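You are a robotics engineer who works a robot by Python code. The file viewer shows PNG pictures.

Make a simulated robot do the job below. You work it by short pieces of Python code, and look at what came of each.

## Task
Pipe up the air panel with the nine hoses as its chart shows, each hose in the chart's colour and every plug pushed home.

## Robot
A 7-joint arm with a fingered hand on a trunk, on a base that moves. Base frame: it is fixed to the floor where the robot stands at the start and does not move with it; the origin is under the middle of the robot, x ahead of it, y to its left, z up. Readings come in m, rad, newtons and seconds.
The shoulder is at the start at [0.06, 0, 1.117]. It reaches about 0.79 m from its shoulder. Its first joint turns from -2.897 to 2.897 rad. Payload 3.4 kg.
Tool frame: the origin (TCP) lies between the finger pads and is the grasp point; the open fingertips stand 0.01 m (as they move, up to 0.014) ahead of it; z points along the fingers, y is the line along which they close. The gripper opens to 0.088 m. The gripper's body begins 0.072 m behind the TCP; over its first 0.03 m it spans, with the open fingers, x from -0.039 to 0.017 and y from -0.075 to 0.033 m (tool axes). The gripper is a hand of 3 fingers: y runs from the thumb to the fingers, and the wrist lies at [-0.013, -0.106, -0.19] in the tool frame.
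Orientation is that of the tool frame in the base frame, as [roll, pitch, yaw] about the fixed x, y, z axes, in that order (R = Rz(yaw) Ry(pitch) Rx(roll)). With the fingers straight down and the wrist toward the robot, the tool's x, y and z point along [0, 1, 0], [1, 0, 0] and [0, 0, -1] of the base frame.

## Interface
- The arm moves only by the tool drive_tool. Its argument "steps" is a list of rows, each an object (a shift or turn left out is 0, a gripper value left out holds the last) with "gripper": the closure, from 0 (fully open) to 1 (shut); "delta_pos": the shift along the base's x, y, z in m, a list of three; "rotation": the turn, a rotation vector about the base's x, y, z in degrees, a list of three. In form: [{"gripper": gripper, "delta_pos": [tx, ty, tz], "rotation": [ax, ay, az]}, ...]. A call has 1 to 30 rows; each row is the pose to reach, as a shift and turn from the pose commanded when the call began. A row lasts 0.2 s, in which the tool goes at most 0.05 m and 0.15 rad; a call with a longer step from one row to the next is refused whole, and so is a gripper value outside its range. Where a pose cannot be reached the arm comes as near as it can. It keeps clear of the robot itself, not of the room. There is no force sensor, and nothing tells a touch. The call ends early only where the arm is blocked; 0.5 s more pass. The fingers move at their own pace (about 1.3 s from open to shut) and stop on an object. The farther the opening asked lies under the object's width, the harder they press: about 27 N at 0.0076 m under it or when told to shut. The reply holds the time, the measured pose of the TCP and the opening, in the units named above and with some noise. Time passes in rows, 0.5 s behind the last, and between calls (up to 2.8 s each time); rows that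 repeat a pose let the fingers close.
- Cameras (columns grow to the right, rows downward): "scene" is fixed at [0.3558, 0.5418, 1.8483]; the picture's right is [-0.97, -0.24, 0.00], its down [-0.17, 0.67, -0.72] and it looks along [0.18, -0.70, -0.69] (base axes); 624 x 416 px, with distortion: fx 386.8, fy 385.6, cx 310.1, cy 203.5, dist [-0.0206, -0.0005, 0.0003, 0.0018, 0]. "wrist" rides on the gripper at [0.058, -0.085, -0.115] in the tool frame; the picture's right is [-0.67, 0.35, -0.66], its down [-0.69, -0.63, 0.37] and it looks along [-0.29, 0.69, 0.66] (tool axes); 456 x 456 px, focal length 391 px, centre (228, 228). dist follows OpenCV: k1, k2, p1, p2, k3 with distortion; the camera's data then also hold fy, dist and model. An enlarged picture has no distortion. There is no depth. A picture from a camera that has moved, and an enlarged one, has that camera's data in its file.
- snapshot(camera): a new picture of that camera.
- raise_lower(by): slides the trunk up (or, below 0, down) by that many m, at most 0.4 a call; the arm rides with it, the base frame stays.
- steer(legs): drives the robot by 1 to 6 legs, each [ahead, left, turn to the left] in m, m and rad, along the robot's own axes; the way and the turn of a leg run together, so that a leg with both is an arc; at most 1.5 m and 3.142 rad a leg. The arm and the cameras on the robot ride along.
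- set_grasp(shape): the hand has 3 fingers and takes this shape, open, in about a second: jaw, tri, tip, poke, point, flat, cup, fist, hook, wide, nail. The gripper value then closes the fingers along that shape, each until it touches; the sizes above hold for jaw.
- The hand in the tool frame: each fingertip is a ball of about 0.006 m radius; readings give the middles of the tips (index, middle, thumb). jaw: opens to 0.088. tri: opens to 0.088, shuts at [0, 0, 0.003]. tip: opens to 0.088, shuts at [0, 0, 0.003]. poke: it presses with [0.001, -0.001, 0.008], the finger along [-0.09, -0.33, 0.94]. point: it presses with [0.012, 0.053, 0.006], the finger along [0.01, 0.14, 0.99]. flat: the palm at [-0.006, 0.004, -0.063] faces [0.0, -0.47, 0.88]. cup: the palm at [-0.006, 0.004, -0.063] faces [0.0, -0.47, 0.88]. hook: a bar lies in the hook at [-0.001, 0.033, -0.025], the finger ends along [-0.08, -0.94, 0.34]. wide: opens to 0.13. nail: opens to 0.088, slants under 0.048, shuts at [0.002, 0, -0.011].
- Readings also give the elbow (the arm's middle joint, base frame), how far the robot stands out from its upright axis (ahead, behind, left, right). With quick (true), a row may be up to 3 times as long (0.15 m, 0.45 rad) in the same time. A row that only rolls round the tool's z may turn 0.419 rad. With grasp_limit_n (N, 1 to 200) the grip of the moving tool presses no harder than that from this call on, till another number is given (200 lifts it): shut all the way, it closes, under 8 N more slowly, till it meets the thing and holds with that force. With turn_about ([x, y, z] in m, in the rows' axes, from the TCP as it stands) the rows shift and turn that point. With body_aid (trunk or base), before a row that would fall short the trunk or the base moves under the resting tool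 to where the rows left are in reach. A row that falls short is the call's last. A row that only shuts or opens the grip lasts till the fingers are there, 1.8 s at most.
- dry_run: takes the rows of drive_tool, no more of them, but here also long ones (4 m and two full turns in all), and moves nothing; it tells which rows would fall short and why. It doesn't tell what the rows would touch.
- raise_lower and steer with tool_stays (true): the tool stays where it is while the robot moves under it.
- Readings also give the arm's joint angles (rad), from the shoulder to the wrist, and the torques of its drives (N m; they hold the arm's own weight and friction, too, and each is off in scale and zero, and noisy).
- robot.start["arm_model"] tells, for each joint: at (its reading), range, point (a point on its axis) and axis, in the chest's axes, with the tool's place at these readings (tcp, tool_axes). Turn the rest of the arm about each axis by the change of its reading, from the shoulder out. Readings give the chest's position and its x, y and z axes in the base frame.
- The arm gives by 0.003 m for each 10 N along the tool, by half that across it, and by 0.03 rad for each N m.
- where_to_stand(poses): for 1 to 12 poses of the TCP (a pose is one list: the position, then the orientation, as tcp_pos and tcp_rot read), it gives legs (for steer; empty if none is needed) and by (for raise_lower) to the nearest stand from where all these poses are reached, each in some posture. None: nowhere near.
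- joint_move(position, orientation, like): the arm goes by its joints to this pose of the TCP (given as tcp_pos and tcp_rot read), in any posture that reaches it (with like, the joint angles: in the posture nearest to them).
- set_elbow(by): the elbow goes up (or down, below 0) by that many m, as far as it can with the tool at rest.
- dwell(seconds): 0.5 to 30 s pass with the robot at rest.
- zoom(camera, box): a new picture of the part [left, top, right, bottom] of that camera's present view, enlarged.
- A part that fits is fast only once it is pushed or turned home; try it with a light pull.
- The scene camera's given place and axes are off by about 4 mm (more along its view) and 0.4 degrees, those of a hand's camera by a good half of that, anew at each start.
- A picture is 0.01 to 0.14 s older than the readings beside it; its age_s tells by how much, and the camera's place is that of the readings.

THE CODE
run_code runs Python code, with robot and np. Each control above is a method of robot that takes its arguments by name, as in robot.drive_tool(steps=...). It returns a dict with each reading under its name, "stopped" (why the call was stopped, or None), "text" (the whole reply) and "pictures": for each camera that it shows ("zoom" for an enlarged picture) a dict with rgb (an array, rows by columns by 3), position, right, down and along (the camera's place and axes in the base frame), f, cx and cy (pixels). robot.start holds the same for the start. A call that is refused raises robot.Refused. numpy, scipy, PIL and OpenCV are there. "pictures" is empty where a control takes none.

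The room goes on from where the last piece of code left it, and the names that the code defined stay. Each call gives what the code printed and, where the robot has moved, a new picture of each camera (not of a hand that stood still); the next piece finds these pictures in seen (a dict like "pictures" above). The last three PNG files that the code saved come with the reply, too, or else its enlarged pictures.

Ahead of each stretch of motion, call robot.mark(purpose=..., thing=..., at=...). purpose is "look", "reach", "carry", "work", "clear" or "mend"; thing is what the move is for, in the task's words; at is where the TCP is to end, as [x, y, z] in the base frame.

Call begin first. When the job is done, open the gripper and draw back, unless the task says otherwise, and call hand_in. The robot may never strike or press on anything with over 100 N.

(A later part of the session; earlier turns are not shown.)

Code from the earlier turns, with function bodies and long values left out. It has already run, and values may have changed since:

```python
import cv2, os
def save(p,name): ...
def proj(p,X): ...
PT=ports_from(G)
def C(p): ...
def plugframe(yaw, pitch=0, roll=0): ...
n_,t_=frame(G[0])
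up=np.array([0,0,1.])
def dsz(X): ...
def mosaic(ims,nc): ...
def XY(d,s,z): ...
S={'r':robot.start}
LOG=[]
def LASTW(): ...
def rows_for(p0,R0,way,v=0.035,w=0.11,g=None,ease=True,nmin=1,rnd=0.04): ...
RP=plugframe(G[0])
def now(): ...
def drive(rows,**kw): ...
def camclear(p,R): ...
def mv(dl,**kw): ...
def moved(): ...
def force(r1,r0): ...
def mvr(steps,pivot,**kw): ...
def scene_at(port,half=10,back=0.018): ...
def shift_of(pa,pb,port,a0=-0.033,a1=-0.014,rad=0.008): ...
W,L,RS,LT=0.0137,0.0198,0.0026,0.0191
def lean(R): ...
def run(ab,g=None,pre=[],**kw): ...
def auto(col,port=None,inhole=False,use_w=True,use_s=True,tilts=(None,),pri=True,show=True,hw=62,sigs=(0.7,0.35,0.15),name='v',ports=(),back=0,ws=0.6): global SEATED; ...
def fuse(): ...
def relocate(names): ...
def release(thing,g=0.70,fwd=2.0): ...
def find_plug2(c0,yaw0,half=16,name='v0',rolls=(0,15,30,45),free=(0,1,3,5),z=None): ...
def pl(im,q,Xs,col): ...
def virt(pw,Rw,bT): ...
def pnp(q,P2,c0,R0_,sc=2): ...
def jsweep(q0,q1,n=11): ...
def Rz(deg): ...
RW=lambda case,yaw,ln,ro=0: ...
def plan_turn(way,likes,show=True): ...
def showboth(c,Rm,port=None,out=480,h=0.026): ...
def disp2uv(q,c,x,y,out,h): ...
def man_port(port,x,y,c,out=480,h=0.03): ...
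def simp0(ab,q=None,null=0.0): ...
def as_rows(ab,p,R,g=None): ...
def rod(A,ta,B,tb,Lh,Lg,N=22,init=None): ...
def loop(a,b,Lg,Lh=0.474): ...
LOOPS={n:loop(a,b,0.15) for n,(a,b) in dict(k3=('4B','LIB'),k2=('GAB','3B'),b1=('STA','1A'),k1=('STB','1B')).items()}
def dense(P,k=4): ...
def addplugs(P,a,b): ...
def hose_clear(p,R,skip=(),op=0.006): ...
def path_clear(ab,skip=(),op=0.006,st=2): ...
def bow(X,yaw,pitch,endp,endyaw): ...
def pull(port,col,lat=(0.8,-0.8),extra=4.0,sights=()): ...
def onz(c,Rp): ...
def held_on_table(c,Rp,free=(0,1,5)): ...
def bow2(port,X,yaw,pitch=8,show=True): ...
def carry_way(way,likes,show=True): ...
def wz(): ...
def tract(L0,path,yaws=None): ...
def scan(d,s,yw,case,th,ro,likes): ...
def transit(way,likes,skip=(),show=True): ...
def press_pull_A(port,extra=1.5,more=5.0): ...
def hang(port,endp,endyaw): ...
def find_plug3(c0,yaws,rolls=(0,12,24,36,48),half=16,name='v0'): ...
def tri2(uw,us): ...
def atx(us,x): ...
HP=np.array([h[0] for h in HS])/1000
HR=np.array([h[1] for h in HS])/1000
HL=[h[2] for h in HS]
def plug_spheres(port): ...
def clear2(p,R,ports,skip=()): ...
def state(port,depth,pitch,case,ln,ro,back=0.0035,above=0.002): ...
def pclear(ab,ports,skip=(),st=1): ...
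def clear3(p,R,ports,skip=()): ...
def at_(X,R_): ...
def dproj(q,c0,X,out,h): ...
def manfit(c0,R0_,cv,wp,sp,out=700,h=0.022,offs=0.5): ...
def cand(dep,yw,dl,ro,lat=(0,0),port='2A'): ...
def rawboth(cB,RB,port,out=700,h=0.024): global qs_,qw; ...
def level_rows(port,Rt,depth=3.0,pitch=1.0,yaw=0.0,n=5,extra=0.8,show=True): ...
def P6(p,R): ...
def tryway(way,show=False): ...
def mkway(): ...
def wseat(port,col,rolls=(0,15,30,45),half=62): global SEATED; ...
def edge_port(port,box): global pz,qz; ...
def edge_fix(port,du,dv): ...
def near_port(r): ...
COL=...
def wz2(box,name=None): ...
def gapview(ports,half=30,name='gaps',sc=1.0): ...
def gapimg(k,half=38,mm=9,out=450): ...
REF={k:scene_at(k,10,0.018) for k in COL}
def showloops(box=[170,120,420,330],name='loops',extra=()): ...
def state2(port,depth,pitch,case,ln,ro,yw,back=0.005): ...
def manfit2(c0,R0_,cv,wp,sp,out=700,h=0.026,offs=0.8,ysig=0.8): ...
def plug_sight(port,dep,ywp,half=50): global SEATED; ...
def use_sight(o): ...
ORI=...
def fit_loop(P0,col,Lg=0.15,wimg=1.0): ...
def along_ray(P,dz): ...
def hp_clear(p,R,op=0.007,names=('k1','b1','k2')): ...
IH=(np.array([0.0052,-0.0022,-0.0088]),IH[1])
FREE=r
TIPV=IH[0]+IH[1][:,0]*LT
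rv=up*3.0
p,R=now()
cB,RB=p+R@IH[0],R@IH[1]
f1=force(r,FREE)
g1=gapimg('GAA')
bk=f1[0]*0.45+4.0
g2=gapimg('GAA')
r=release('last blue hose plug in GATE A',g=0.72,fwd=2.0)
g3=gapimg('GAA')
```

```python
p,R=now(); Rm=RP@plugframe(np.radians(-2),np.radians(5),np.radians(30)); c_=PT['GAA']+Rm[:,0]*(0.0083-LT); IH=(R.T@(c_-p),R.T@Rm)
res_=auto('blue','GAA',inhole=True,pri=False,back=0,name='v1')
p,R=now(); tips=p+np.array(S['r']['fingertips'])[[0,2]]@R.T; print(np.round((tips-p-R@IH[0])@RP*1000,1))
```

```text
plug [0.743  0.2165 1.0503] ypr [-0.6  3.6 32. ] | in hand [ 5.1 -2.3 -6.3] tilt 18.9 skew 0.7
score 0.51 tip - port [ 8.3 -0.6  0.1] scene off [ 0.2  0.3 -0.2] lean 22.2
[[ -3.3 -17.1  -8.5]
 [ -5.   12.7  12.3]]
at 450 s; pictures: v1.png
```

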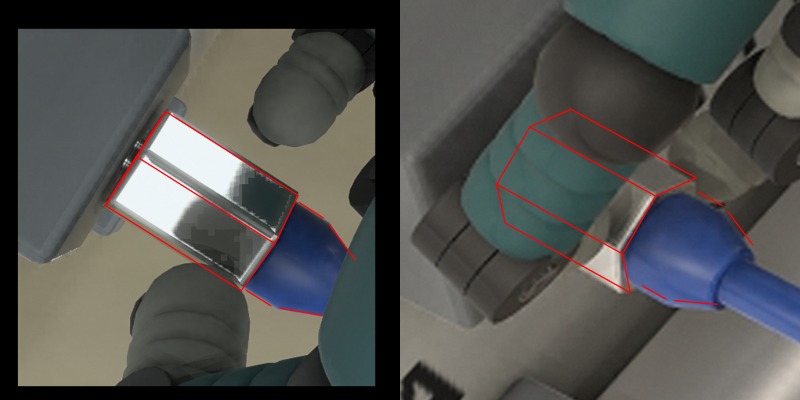

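```python
FREE=S['r']; p,R=now(); dp=R@(IH[0]-np.array([0.0066,-0.0022,-0.0090])); print(dsz(dp)*1000)
robot.mark(purpose='work',thing='press last blue hose plug flush in GATE A',at=[float(a) for a in p+dp+n_*0.003])
rows=[{'delta_pos':(dp*1.1).tolist(),'gripper':0.78},{'delta_pos':(dp*1.1).tolist(),'gripper':1.0}]
rows+=[{'delta_pos':(dp*1.1+XY(*a)/1000).tolist()} for a in [(2,0,1.0),(5,0,1.5),(7.5,0,1.5),(7.5,0,1.5)]]
r=drive(rows,grasp_limit_n=27); f1=force(r,FREE); print(f1,r['fingertips']); fuse(); g1=gapimg('GAA'); save(g1,'gaps'); print(dsz(C(LASTW())['position']))
```

```text
[-0.4004  1.8119 -2.4753]
t 452.4 stopped None tcp dsz [0.745  0.2215 1.042 ] open 0.0084 q [-0.269, 1.023, 0.204, 0.614, -0.38, 1.246, 2.199] tq [1.6, -17.3, -0.49, -8.67, -1.03, -2.78, 0.23]
[12.2  1.   3.1] [[0.0019, 0.0094, -0.0098], [-0.0066, -0.0025, -0.0473], [-0.0001, -0.0114, -0.012]]
[0.7496 0.2213 1.1958]
at 452 s; pictures: scene, wrist, gaps.png
```

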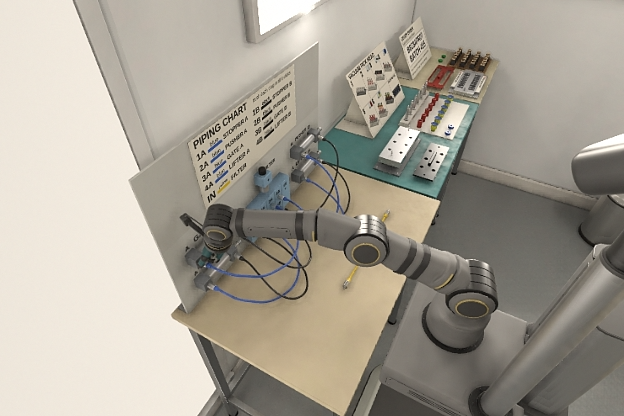

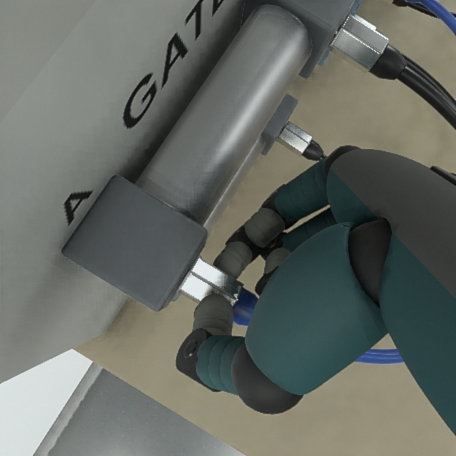

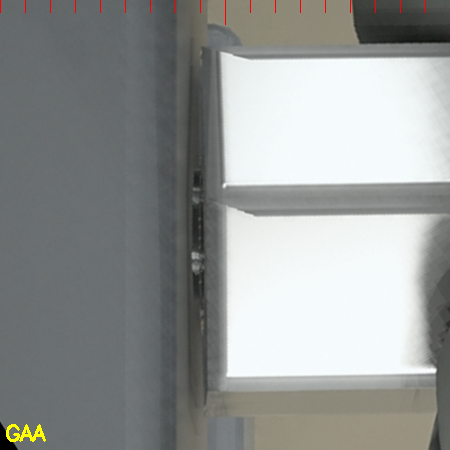

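```python
r=mv([(1.2,0.5,0.4),(2.2,0.8,0.6),(2.2,0.8,0.6)]); f1=force(r,FREE); print(f1); fuse(); g1=gapimg('GAA')
p,R=now(); robot.mark(purpose='clear',thing='last blue hose plug in GATE A',at=[float(a) for a in p-n_*0.004])
bk=f1[0]*0.38
rows=[{'delta_pos':(XY(*a)/1000).tolist()} for a in [(-bk*0.55,-0.3,-0.6),(-bk,-0.6,-1.2)]]+[{'delta_pos':(XY(-bk,-0.6,-1.2)/1000).tolist(),'gripper':0.72}]
r=drive(rows); fuse(); print(dsz(C(LASTW())['position'])); g2=gapimg('GAA')
save(np.hstack([g1,g2,gapimg('GAB')]),'gaps')
COL['GAA']='blue'
```

```text
t 453.1 stopped None tcp dsz [0.7445 0.2218 1.0416] open 0.0078 q [-0.272, 1.045, 0.204, 0.574, -0.38, 1.265, 2.194] tq [1.61, -18.12, -0.84, -10.13, -1.22, -3.9, 0.3]
[17.4  2.3  4.2]
t 455.0 stopped None tcp dsz [0.7438 0.2218 1.0413] open 0.0253 q [-0.267, 1.002, 0.202, 0.656, -0.38, 1.222, 2.208] tq [-0.1, -14.34, 0.43, -5.15, -0.2, -0.17, -0.04]
[0.7489 0.2198 1.195 ]
at 455 s; pictures: scene, wrist, gaps.png
```

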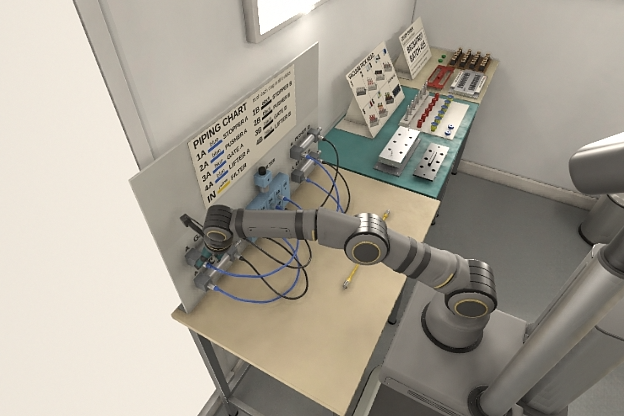

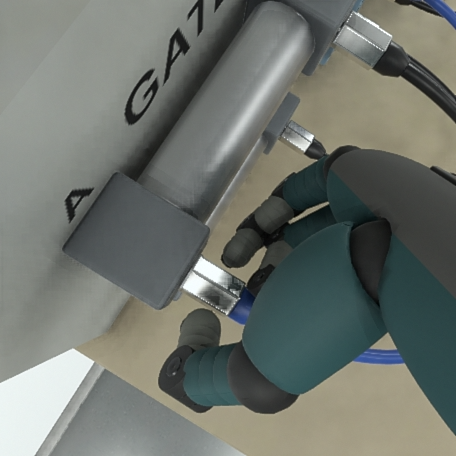

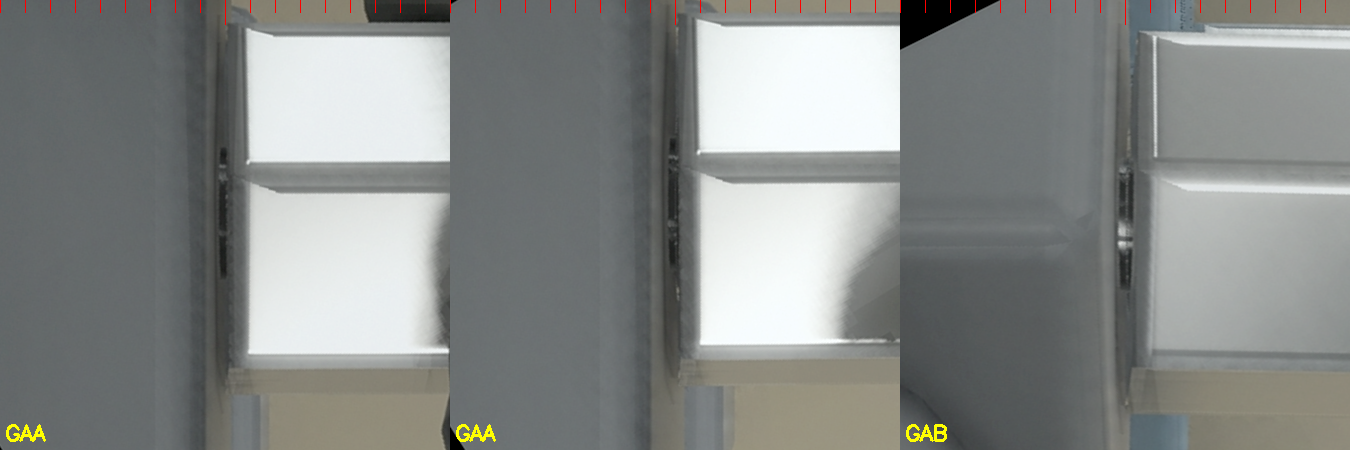

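```python
LOOPS['b2']=dense(np.vstack([dsz(PT['3A']),loop('3A','GAA',0.15),dsz(PT['GAA'])]))
R4=RP@plugframe(*np.radians(ORI['4A'])); c4=PT['4A']+R4[:,0]*(0.008-LT)
Rg=RW('A',1,28,38); TGT=np.array([0.0066,-0.0022,-0.0090]); pg0=c4-Rg@TGT; pg=pg0-Rg[:,2]*0.007-n_*0.002
def filt_clear(p,R):
    X=np.array([dsz(a) for a in p+HP@R.T]); lo=np.array([0.754,-0.123,1.02]); hi=np.array([0.79,-0.081,1.16]); dd=np.linalg.norm(np.maximum(np.maximum(lo-X,X-hi),0),axis=1)-HR
    return round(float(dd.min()*1000),1),HL[dd.argmin()]
print(clear3(pg0+n_*0.005,Rg,('3A','4B','3B'),('b3',)),filt_clear(pg0+n_*0.005,Rg),camclear(pg0,Rg))
p,R=now()
way=[(p-R[:,2]*0.03-n_*0.006,R),(XY(0.695,0.17,1.105),R),(XY(0.685,0.0,1.10),RW('A',2,26,36)),(pg-Rg[:,2]*0.07-n_*0.01,Rg),(pg-Rg[:,2]*0.025,Rg),(pg,Rg)]
rows,ab=rows_for(p,R,way,v=0.043,w=0.14,rnd=0.03); ab.append(ab[-1]); simp0(ab); path_clear(ab,st=1,skip=('b3',)); print([filt_clear(*a) for a in ab[-7:]]); print(len(ab))
print(robot.dry_run(steps=as_rows(ab,p,R,0.73))['text'][:100])
```

```text
{'3A': (14.4, 'th0'), '4B': (28.8, 'idx0'), '3B': (55.2, 'th0'), 'hose': (28.0, 'th0:b2'), 'face': 4.5} (16.0, 'th1') [ 0.7538 -0.1534  1.1363]
sim end [ 0.47  0.92  0.19  1.02 -0.05  0.83  1.5 ] err 0.0 elbow [ 0.348 -0.071  1.249] min|J6| 0.83 margin [2.29 1.14 2.34 0.76 2.49 0.83 0.79]
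[(0.015, 'idx tip', 'b2'), (0.038, 'th tip', 'b2'), (0.054, 'idx knuckle', 'k2'), (0.047, 'idx tip', 'k2'), (0.049, 'idx tip', 'k2'), (0.073, 'idx tip', 'k2'), (0.092, 'th knuckle', 'k2'), (0.1, 'idx tip', 'b4'), (0.085, 'idx tip', 'b2'), (0.07, 'idx tip', 'b2'), (0.074, 'idx tip', 'b2'), (0.066, 'palm', 'b4'), (0.059, 'palm', 'b4'), (0.036, 'th knuckle', 'b2'), (0.022, 'th knuckle', 'b2'), (0.022, 'th knuckle', 'b2')]
[(60.7, 'idx0'), (60.3, 'th0'), (67.2, 'th0'), (53.7, 'th0'), (28.6, 'th0'), (22.2, 'th0'), (22.2, 'th0')]
16
every row is in reach
fingertips at the last pose, as now bent (base frame): [[0.666, -0.347, 0.975]
at 455 s; pictures: scene, wrist
```

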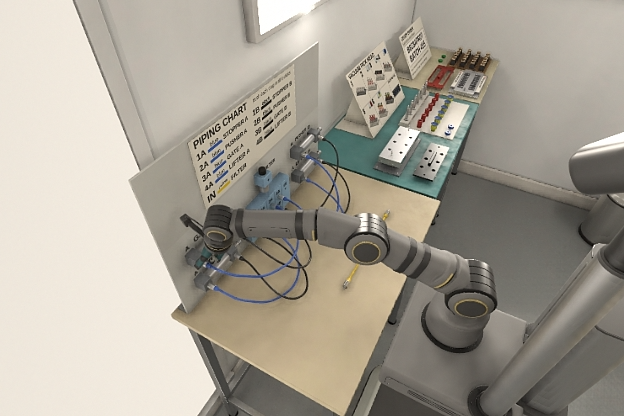

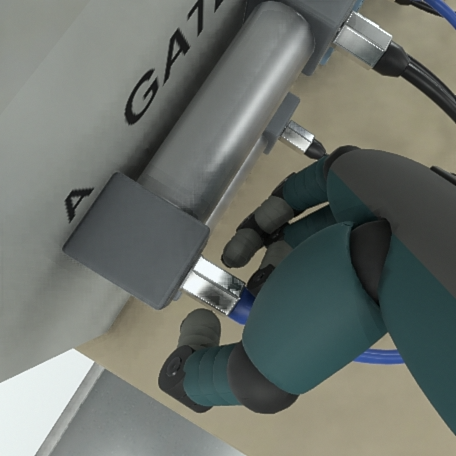

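```python
robot.mark(purpose='mend',thing='blue hose plug in 4A, press it flush again',at=[float(a) for a in pg0])
r=run(ab,g=0.73); fuse(); relocate(['IN'])
print(dsz(C(LASTW())['position']))
for k in ('4A','4B','3A','3B','2A','2B','LIA'): print(k,np.round(proj(C(LASTW()),PT[k])))
save(mosaic([gapimg(k) for k in ('4A','3A','3B','4B','2B','LIA')],3),'gaps')
p,R=now(); IH=(R.T@(c4-p),R.T@R4)
res_=auto('blue','4A',inhole=True,pri=False,back=0,name='v1')
```

```text
t 458.6 stopped None tcp dsz [ 0.7345 -0.147   0.9778] open 0.025 q [0.461, 0.923, 0.173, 1.018, -0.044, 0.833, 1.494] tq [0.05, -14.38, 0.85, -4.97, 0.01, -0.36, -0.01]
  err mm [-0.1 -1.3  1.1] [-1.4 -1.3  0.7] deg [-0.3 -0.   0.3]
IN 0.43 [ 7.9 -8.1] | 
stand shift [-0.5  0.  -0.2] [-0.7  0.2 -0.2  0.   0.   0.   0.8 -0.2  0.3]
[ 0.7302 -0.1584  1.1319]
4A [159. 278.]
4B [177. 278.]
3A [101. 386.]
3B [135. 357.]
2A [ 39. 501.]
2B [ 91. 440.]
LIA [315.   7.]
plug [ 0.7427 -0.1485  0.9838] ypr [ 4.3 -0.7 -0.7] | in hand [ 9.3 -2.3 -1.4] tilt 30.5 skew -1.9
score 0.46 tip - port [ 8.1 -0.4  0. ] scene off [ 0.2  0.6 -0.4] lean 27.2
at 459 s; pictures: scene, wrist, gaps.png, v1.png
```

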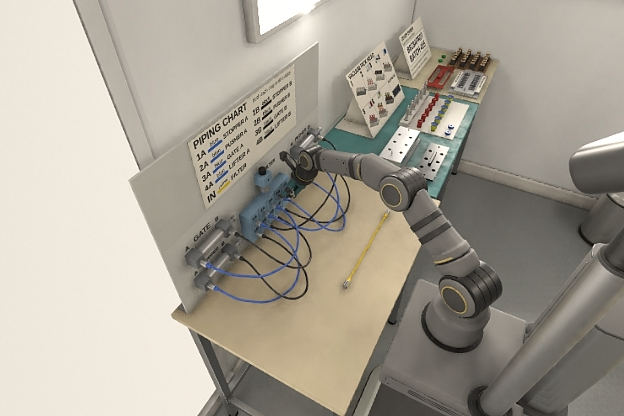

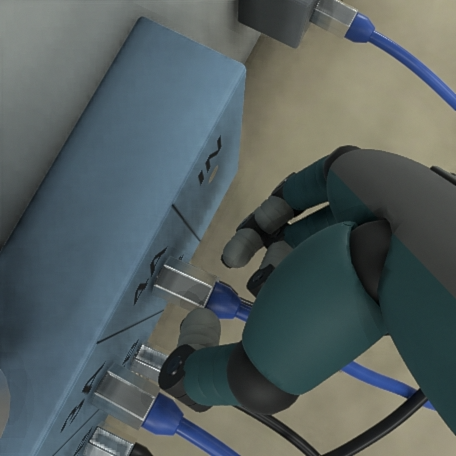

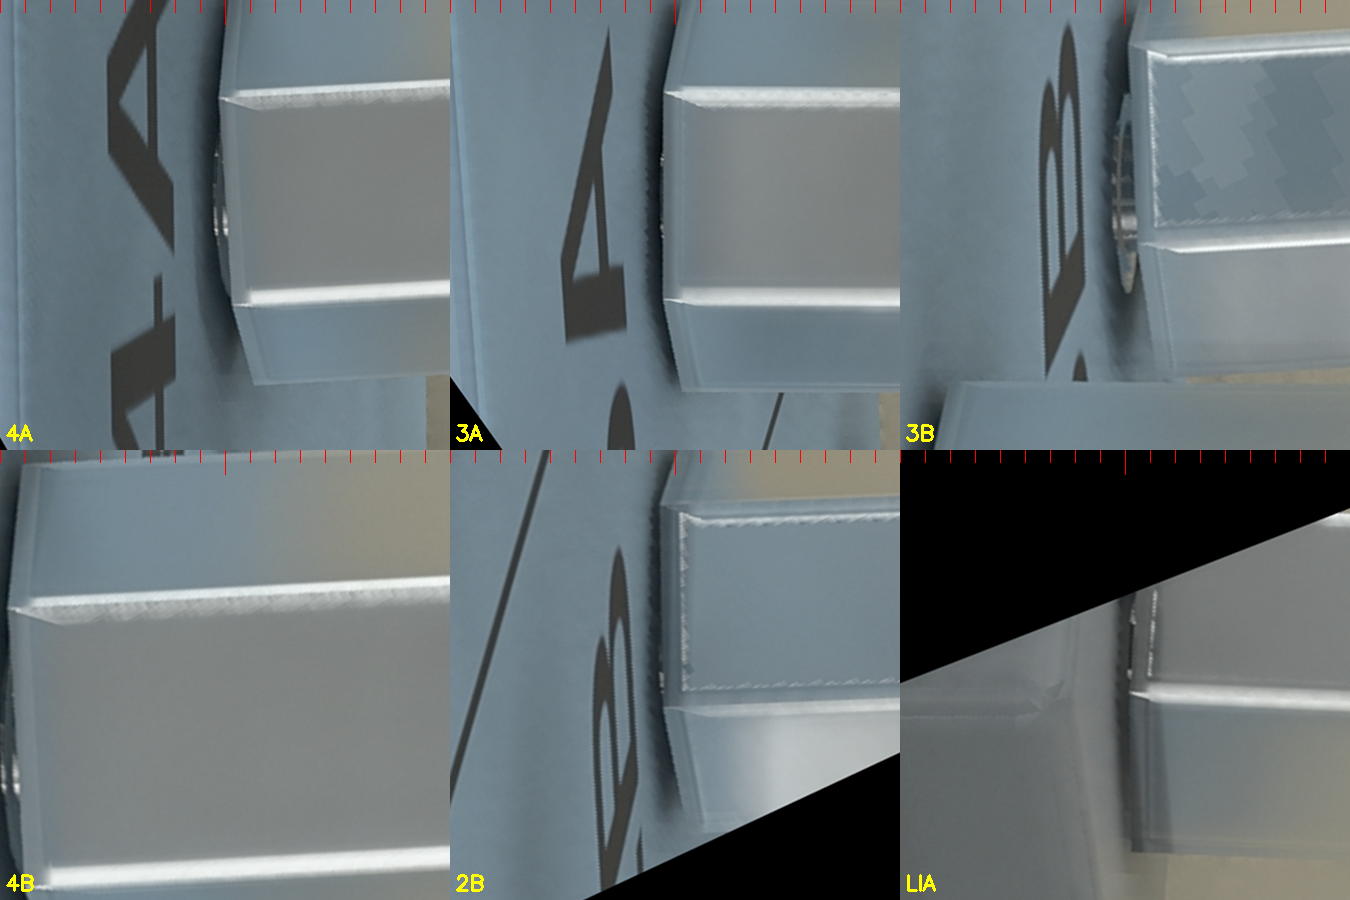

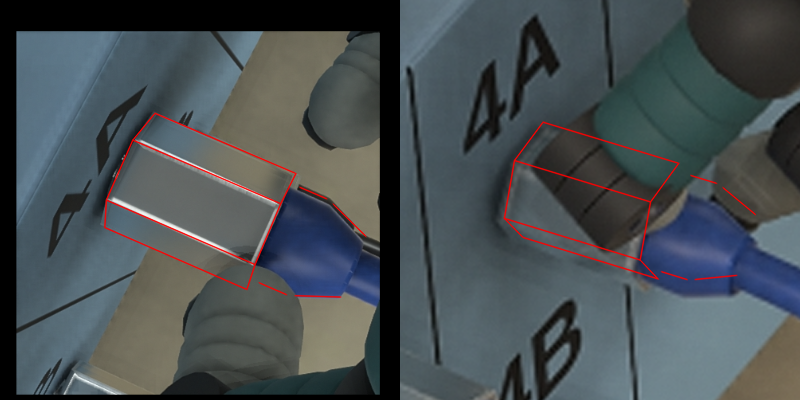

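```python
FREE=S['r']; p,R=now(); dp=R@(IH[0]-TGT)-up*0.0009; print(dsz(dp)*1000)
robot.mark(purpose='work',thing='press blue hose plug flush in 4A',at=[float(a) for a in p+dp+n_*0.003])
rows=[{'delta_pos':(dp*0.75).tolist(),'gripper':0.75},{'delta_pos':(dp*1.05).tolist(),'gripper':0.77},{'delta_pos':(dp*1.05).tolist(),'gripper':1.0}]
rows+=[{'delta_pos':(dp*1.05+XY(*a)/1000).tolist()} for a in [(2,0.8,1.0),(5,1.4,1.6),(8,1.5,1.6),(9,1.5,1.6),(9,1.5,1.6)]]
r=drive(rows,grasp_limit_n=27); f1=force(r,FREE); print(f1,r['fingertips']); fuse(); print(dsz(C(LASTW())['position']))
save(mosaic([gapimg(k) for k in ('4A','3A','3B','2B','LIA','4B')],3),'gaps')
```

```text
[ 5.8123  3.5106 -5.1488]
t 461.4 stopped None tcp dsz [ 0.7443 -0.1426  0.9723] open 0.0082 q [0.435, 0.993, 0.164, 0.909, -0.044, 0.883, 1.511] tq [-2.1, -18.9, 2.68, -10.61, 0.84, -3.69, 0.31]
[15.8 -1.3  4.1] [[0.0016, 0.0092, -0.0105], [-0.0075, -0.0035, -0.048], [-0.0001, -0.0111, -0.0134]]
[ 0.7398 -0.1551  1.1257]
at 461 s; pictures: scene, wrist, gaps.png
```

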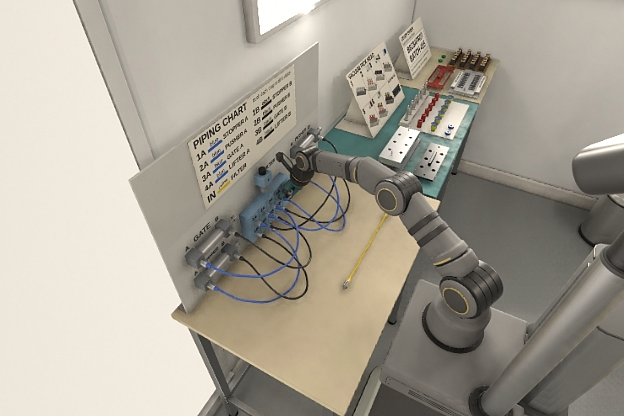

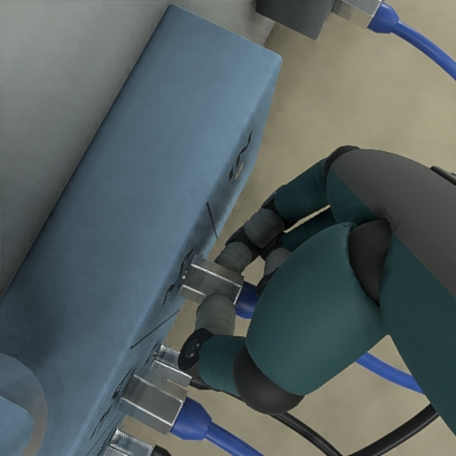

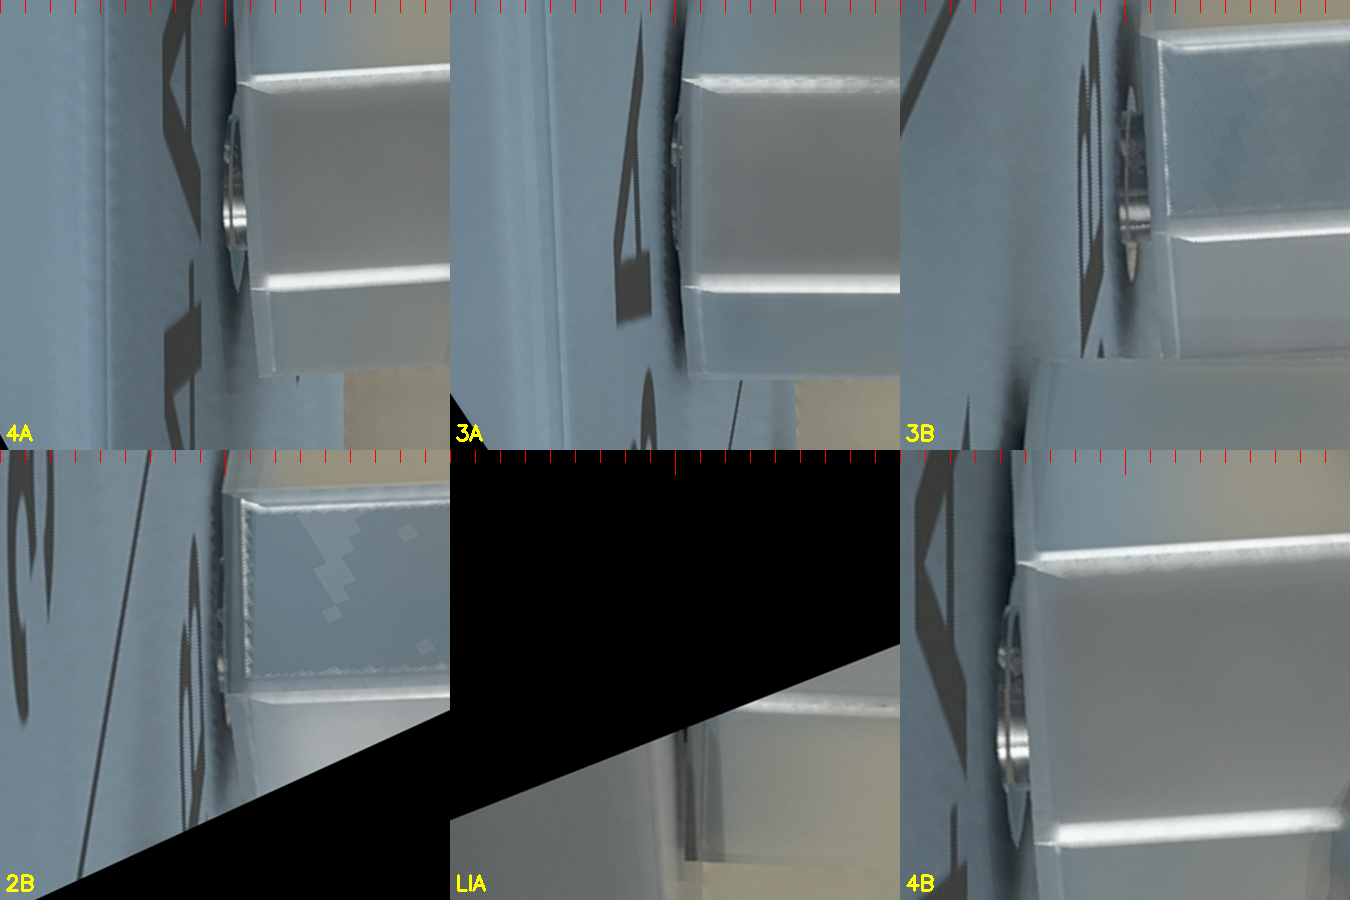

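```python
p,R=now(); Rm=RP@plugframe(np.radians(3.5),np.radians(4),np.radians(0)); c_=PT['4A']+Rm[:,0]*(0.0084-LT); IH=(R.T@(c_-p),R.T@Rm)
res_=auto('blue','4A',inhole=True,pri=False,back=0,name='v1',sigs=(0.35,0.15))
p,R=now(); cB,RB=p+R@IH[0],R@IH[1]; showboth(cB,RB,'4A',out=600,h=0.026)
tips=p+np.array(S['r']['fingertips'])[[0,2]]@R.T; print(np.round((tips-cB)@RP*1000,1))
print(shift_of(REF['4A'],scene_at('4A',10,0.018),'4A',a0=-0.036,a1=-0.026))
```

```text
plug [ 0.7423 -0.1486  0.9844] ypr [ 4.1 -4.7  3.7] | in hand [  4.5  -2.7 -12.8] tilt 33.2 skew 0.2
score 0.36 tip - port [ 7.5 -0.6 -0.7] scene off [ 0.   0.5 -0.5] lean 26.9
[[ -1.4  -7.3 -10.1]
 [ -4.5   7.5   3.9]]
(array([-1.26,  1.45]), np.float64(0.128))
at 461 s; pictures: v1.png, v.png
```

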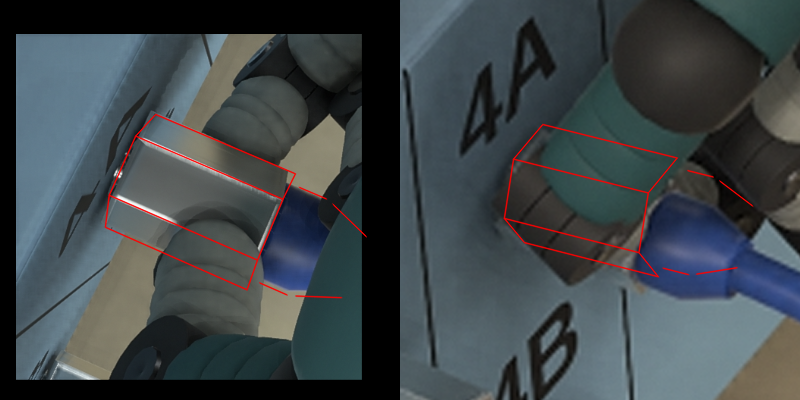

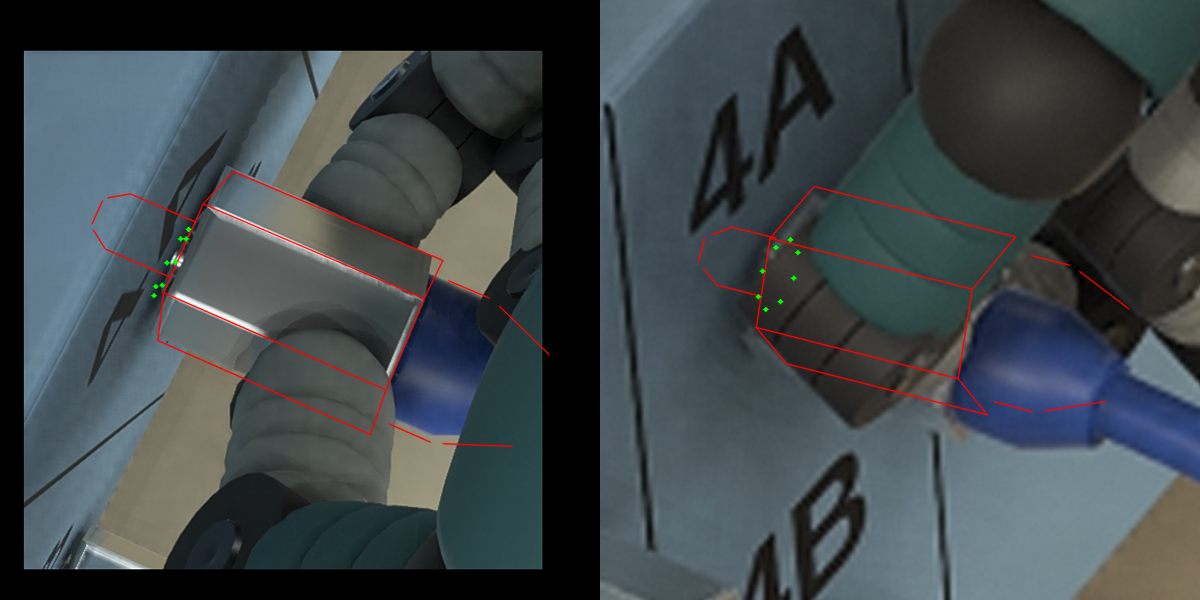

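```python
r=mv([(0.2,1.2,1.6),(0.6,2.2,3.0),(0.6,2.2,3.0)]); f1=force(r,FREE); print(f1,r['fingertips']); moved(); fuse(); print(dsz(C(LASTW())['position']))
save(np.hstack([gapimg('4A'),gapimg('3B'),cv2.resize(np.asarray(scene_at('4A',10,0.018)['rgb']).astype(np.uint8),(678,450))]),'gaps')
```

```text
t 462.3 stopped None tcp dsz [ 0.7459 -0.1433  0.9744] open 0.0078 q [0.431, 0.99, 0.162, 0.909, -0.045, 0.888, 1.517] tq [-4.05, -21.06, 4.2, -11.98, 1.35, -3.7, 0.23]
[15.2  1.8  8.5] [[0.0016, 0.0092, -0.0105], [-0.0078, -0.0022, -0.0491], [-0.0001, -0.0111, -0.0134]]
moved fk [0.2 1.4 1.3] tcp [ 1.6 -0.7  2.1]
[ 0.7414 -0.155   1.1272]
at 462 s; pictures: scene, wrist, gaps.png
```

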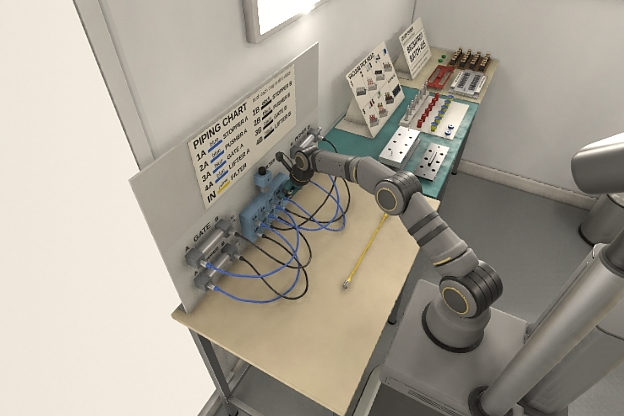

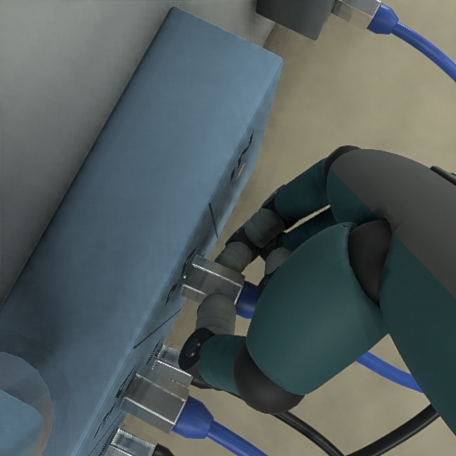

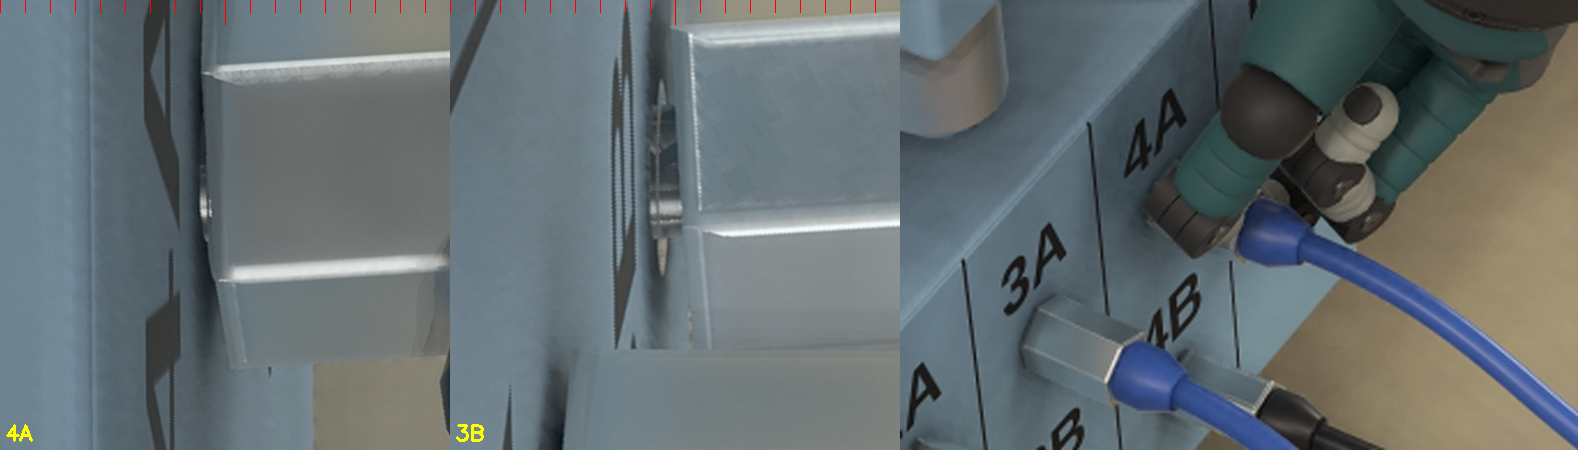

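```python
r=mv([(0.3,1.2,-0.3),(0.6,2.0,-0.5),(0.6,2.0,-0.5)]); f1=force(r,FREE); print(f1); fuse(); g1=gapimg('4A')
p,R=now(); robot.mark(purpose='clear',thing='blue hose plug in 4A',at=[float(a) for a in p-n_*0.004])
bk=f1[0]*0.38
rows=[{'delta_pos':(XY(*a)/1000).tolist()} for a in [(-bk*0.55,-0.8,-1.0),(-bk,-1.6,-2.0)]]+[{'delta_pos':(XY(-bk,-1.6,-2.0)/1000).tolist(),'gripper':0.73}]
r=drive(rows); fuse(); print(dsz(C(LASTW())['position']),force(r,FREE)); g2=gapimg('4A')
save(np.hstack([g1,g2,gapimg('3B')]),'gaps')
print([ (k,[kk for kk in LOG[k].get('pictures',{})]) for k in (100,150,len(LOG)-1)])
```

```text
t 463.0 stopped None tcp dsz [ 0.7456 -0.1407  0.9747] open 0.0078 q [0.428, 0.991, 0.161, 0.908, -0.045, 0.887, 1.52] tq [-5.31, -19.96, 4.88, -10.95, 1.52, -3.49, 0.19]
[15.6  3.7  6.5]
t 465.0 stopped None tcp dsz [ 0.7461 -0.1395  0.9768] open 0.0239 q [0.433, 0.976, 0.164, 0.934, -0.042, 0.867, 1.511] tq [-1.04, -12.81, 1.18, -4.16, 0.16, -0.14, -0.06]
[ 0.7399 -0.1523  1.1291] [ 0.6  1.4 -2.3]
[(100, []), (150, []), (224, [])]
at 465 s; pictures: scene, wrist, gaps.png
```

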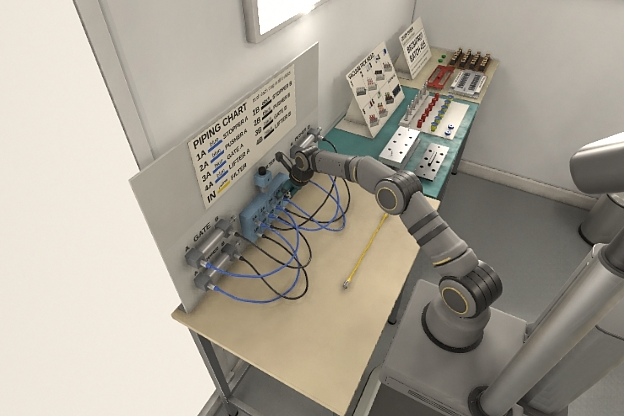

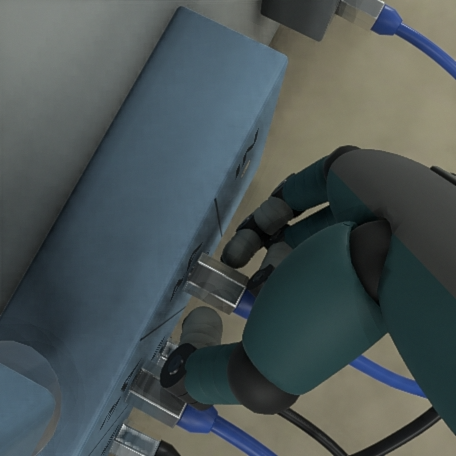

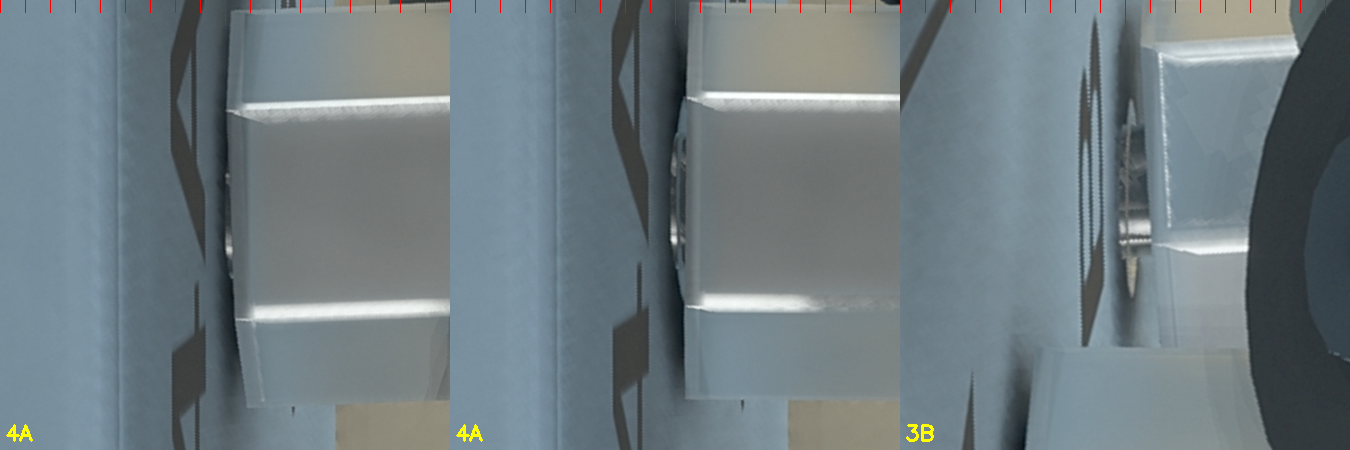

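```python
import inspect, types
fn=[k for k,v in globals().items() if isinstance(v,types.FunctionType)]
print(fn)
r=robot.snapshot(camera='scene')
from PIL import Image
Image.fromarray(r['pictures']['scene']['rgb']).resize((1248,832),Image.LANCZOS).save('sc.png')
r2=robot.snapshot(camera='wrist')
Image.fromarray(r2['pictures']['wrist']['rgb']).resize((912,912),Image.LANCZOS).save('wr.png')
print(r2['text'])
```

```text
['Z', 'save', 'ray', 'proj', 'tri', 'onplane', 'darkc', 'pl', 'pose', 'overlay', 'least_squares', 'corr', 'isscene', 'frame', 'ports_from', 'res', 'C', 'plugframe', 'hexv', 'pts_plug', 'rr', 'dsz', 'map_coordinates', 'gaussian_filter', 'minimize', 'plug_edges', 'grads', 'escore', 'fit_table_plug', 'zoom_at', 'crop', 'mosaic', 'fk', 'chest', 'ik', 'base_dsz', 'grasp_R', 'XY', 'LASTW', 'took', 'rows_for', 'basenow', 'simpath', 'leg_to', 'camtool', 'meta', 'port_fit', 'look_ports', 'drive', 'snap', 'loc', 'mount', 'orth', 'tool_of', 'skey', 'shifted', 'BA', 'grasp_pose', 'now', 'go', 'view', 'big', 'un', 'fit_plug', 'yaw_of', 'show_fit', 'nail_pose', 'fkw', 'rel', 'fit_held', 'ypr', 'fit_joint', 'held', 'boxlines', 'ins_pose', 'pfit', 'hit_d', 'station', 'jfit', '_drive', 'aim', 'camclear', 'fkpose', 'mv', 'moved', 'pair', 'jac', 'force', 'depthfit', 'mvr', 'scene_at', 'shift_of', 'segdist', 'arm_caps', 'scene_clear', 'fit_multi', 'hpos', 'setIH', 'level_pose', 'fkb', 'ik_like', 'jpath', 'jmove', 'rows_joint', 'pts', 'as_rows', 'locate', 'sil_res', 'gfit', 'ymid', 'lean', 'shots', 'seq', 'D', 'find_plug', 'rows_q', 'extent', 'plan_q', 'run', 'pre_look', 'close_on', 'bootP', 'bscore', 'auto', 'stand_pose', 'fuse', 'sight', 'relocate', 'seat_and_pull', 'plan_transit', 'release', 'seated', 'plan_carry', 'multi_ik', 'topview', 'fmarks', 'find_plug2', 'virt', 'pnp',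 'jsweep', 'Rz', 'RW', 'plan_turn', 'showboth', 'disp2uv', 'man_port', 'simp0', 'rod', 'loop', 'dense', 'addplugs', 'hose_clear', 'path_clear', 'bow', 'pull', 'onz', 'held_on_table', 'bow2', 'carry_way', 'wz', 'tract', 'scan', 'transit', 'press_pull_A', 'hang', 'find_plug3', 'tri2', 'atx', 'plug_spheres', 'clear2', 'state', 'pclear', 'cand', 'clear3', 'at_', 'dproj', 'manfit', 'rawboth', 'level_rows', 'P6', 'tryway', 'mkway', 'wseat', 'edge_port', 'edge_fix', 'near_port', 'wz2', 'gapview', 'gapimg', 'showloops', 'state2', 'manfit2', 'plug_sight', 'use_sight', 'distance_transform_edt', 'fit_loop', 'along_ray', 'hp_clear', 'filt_clear']
taken
at 465 s; pictures: sc.png, wr.png
```

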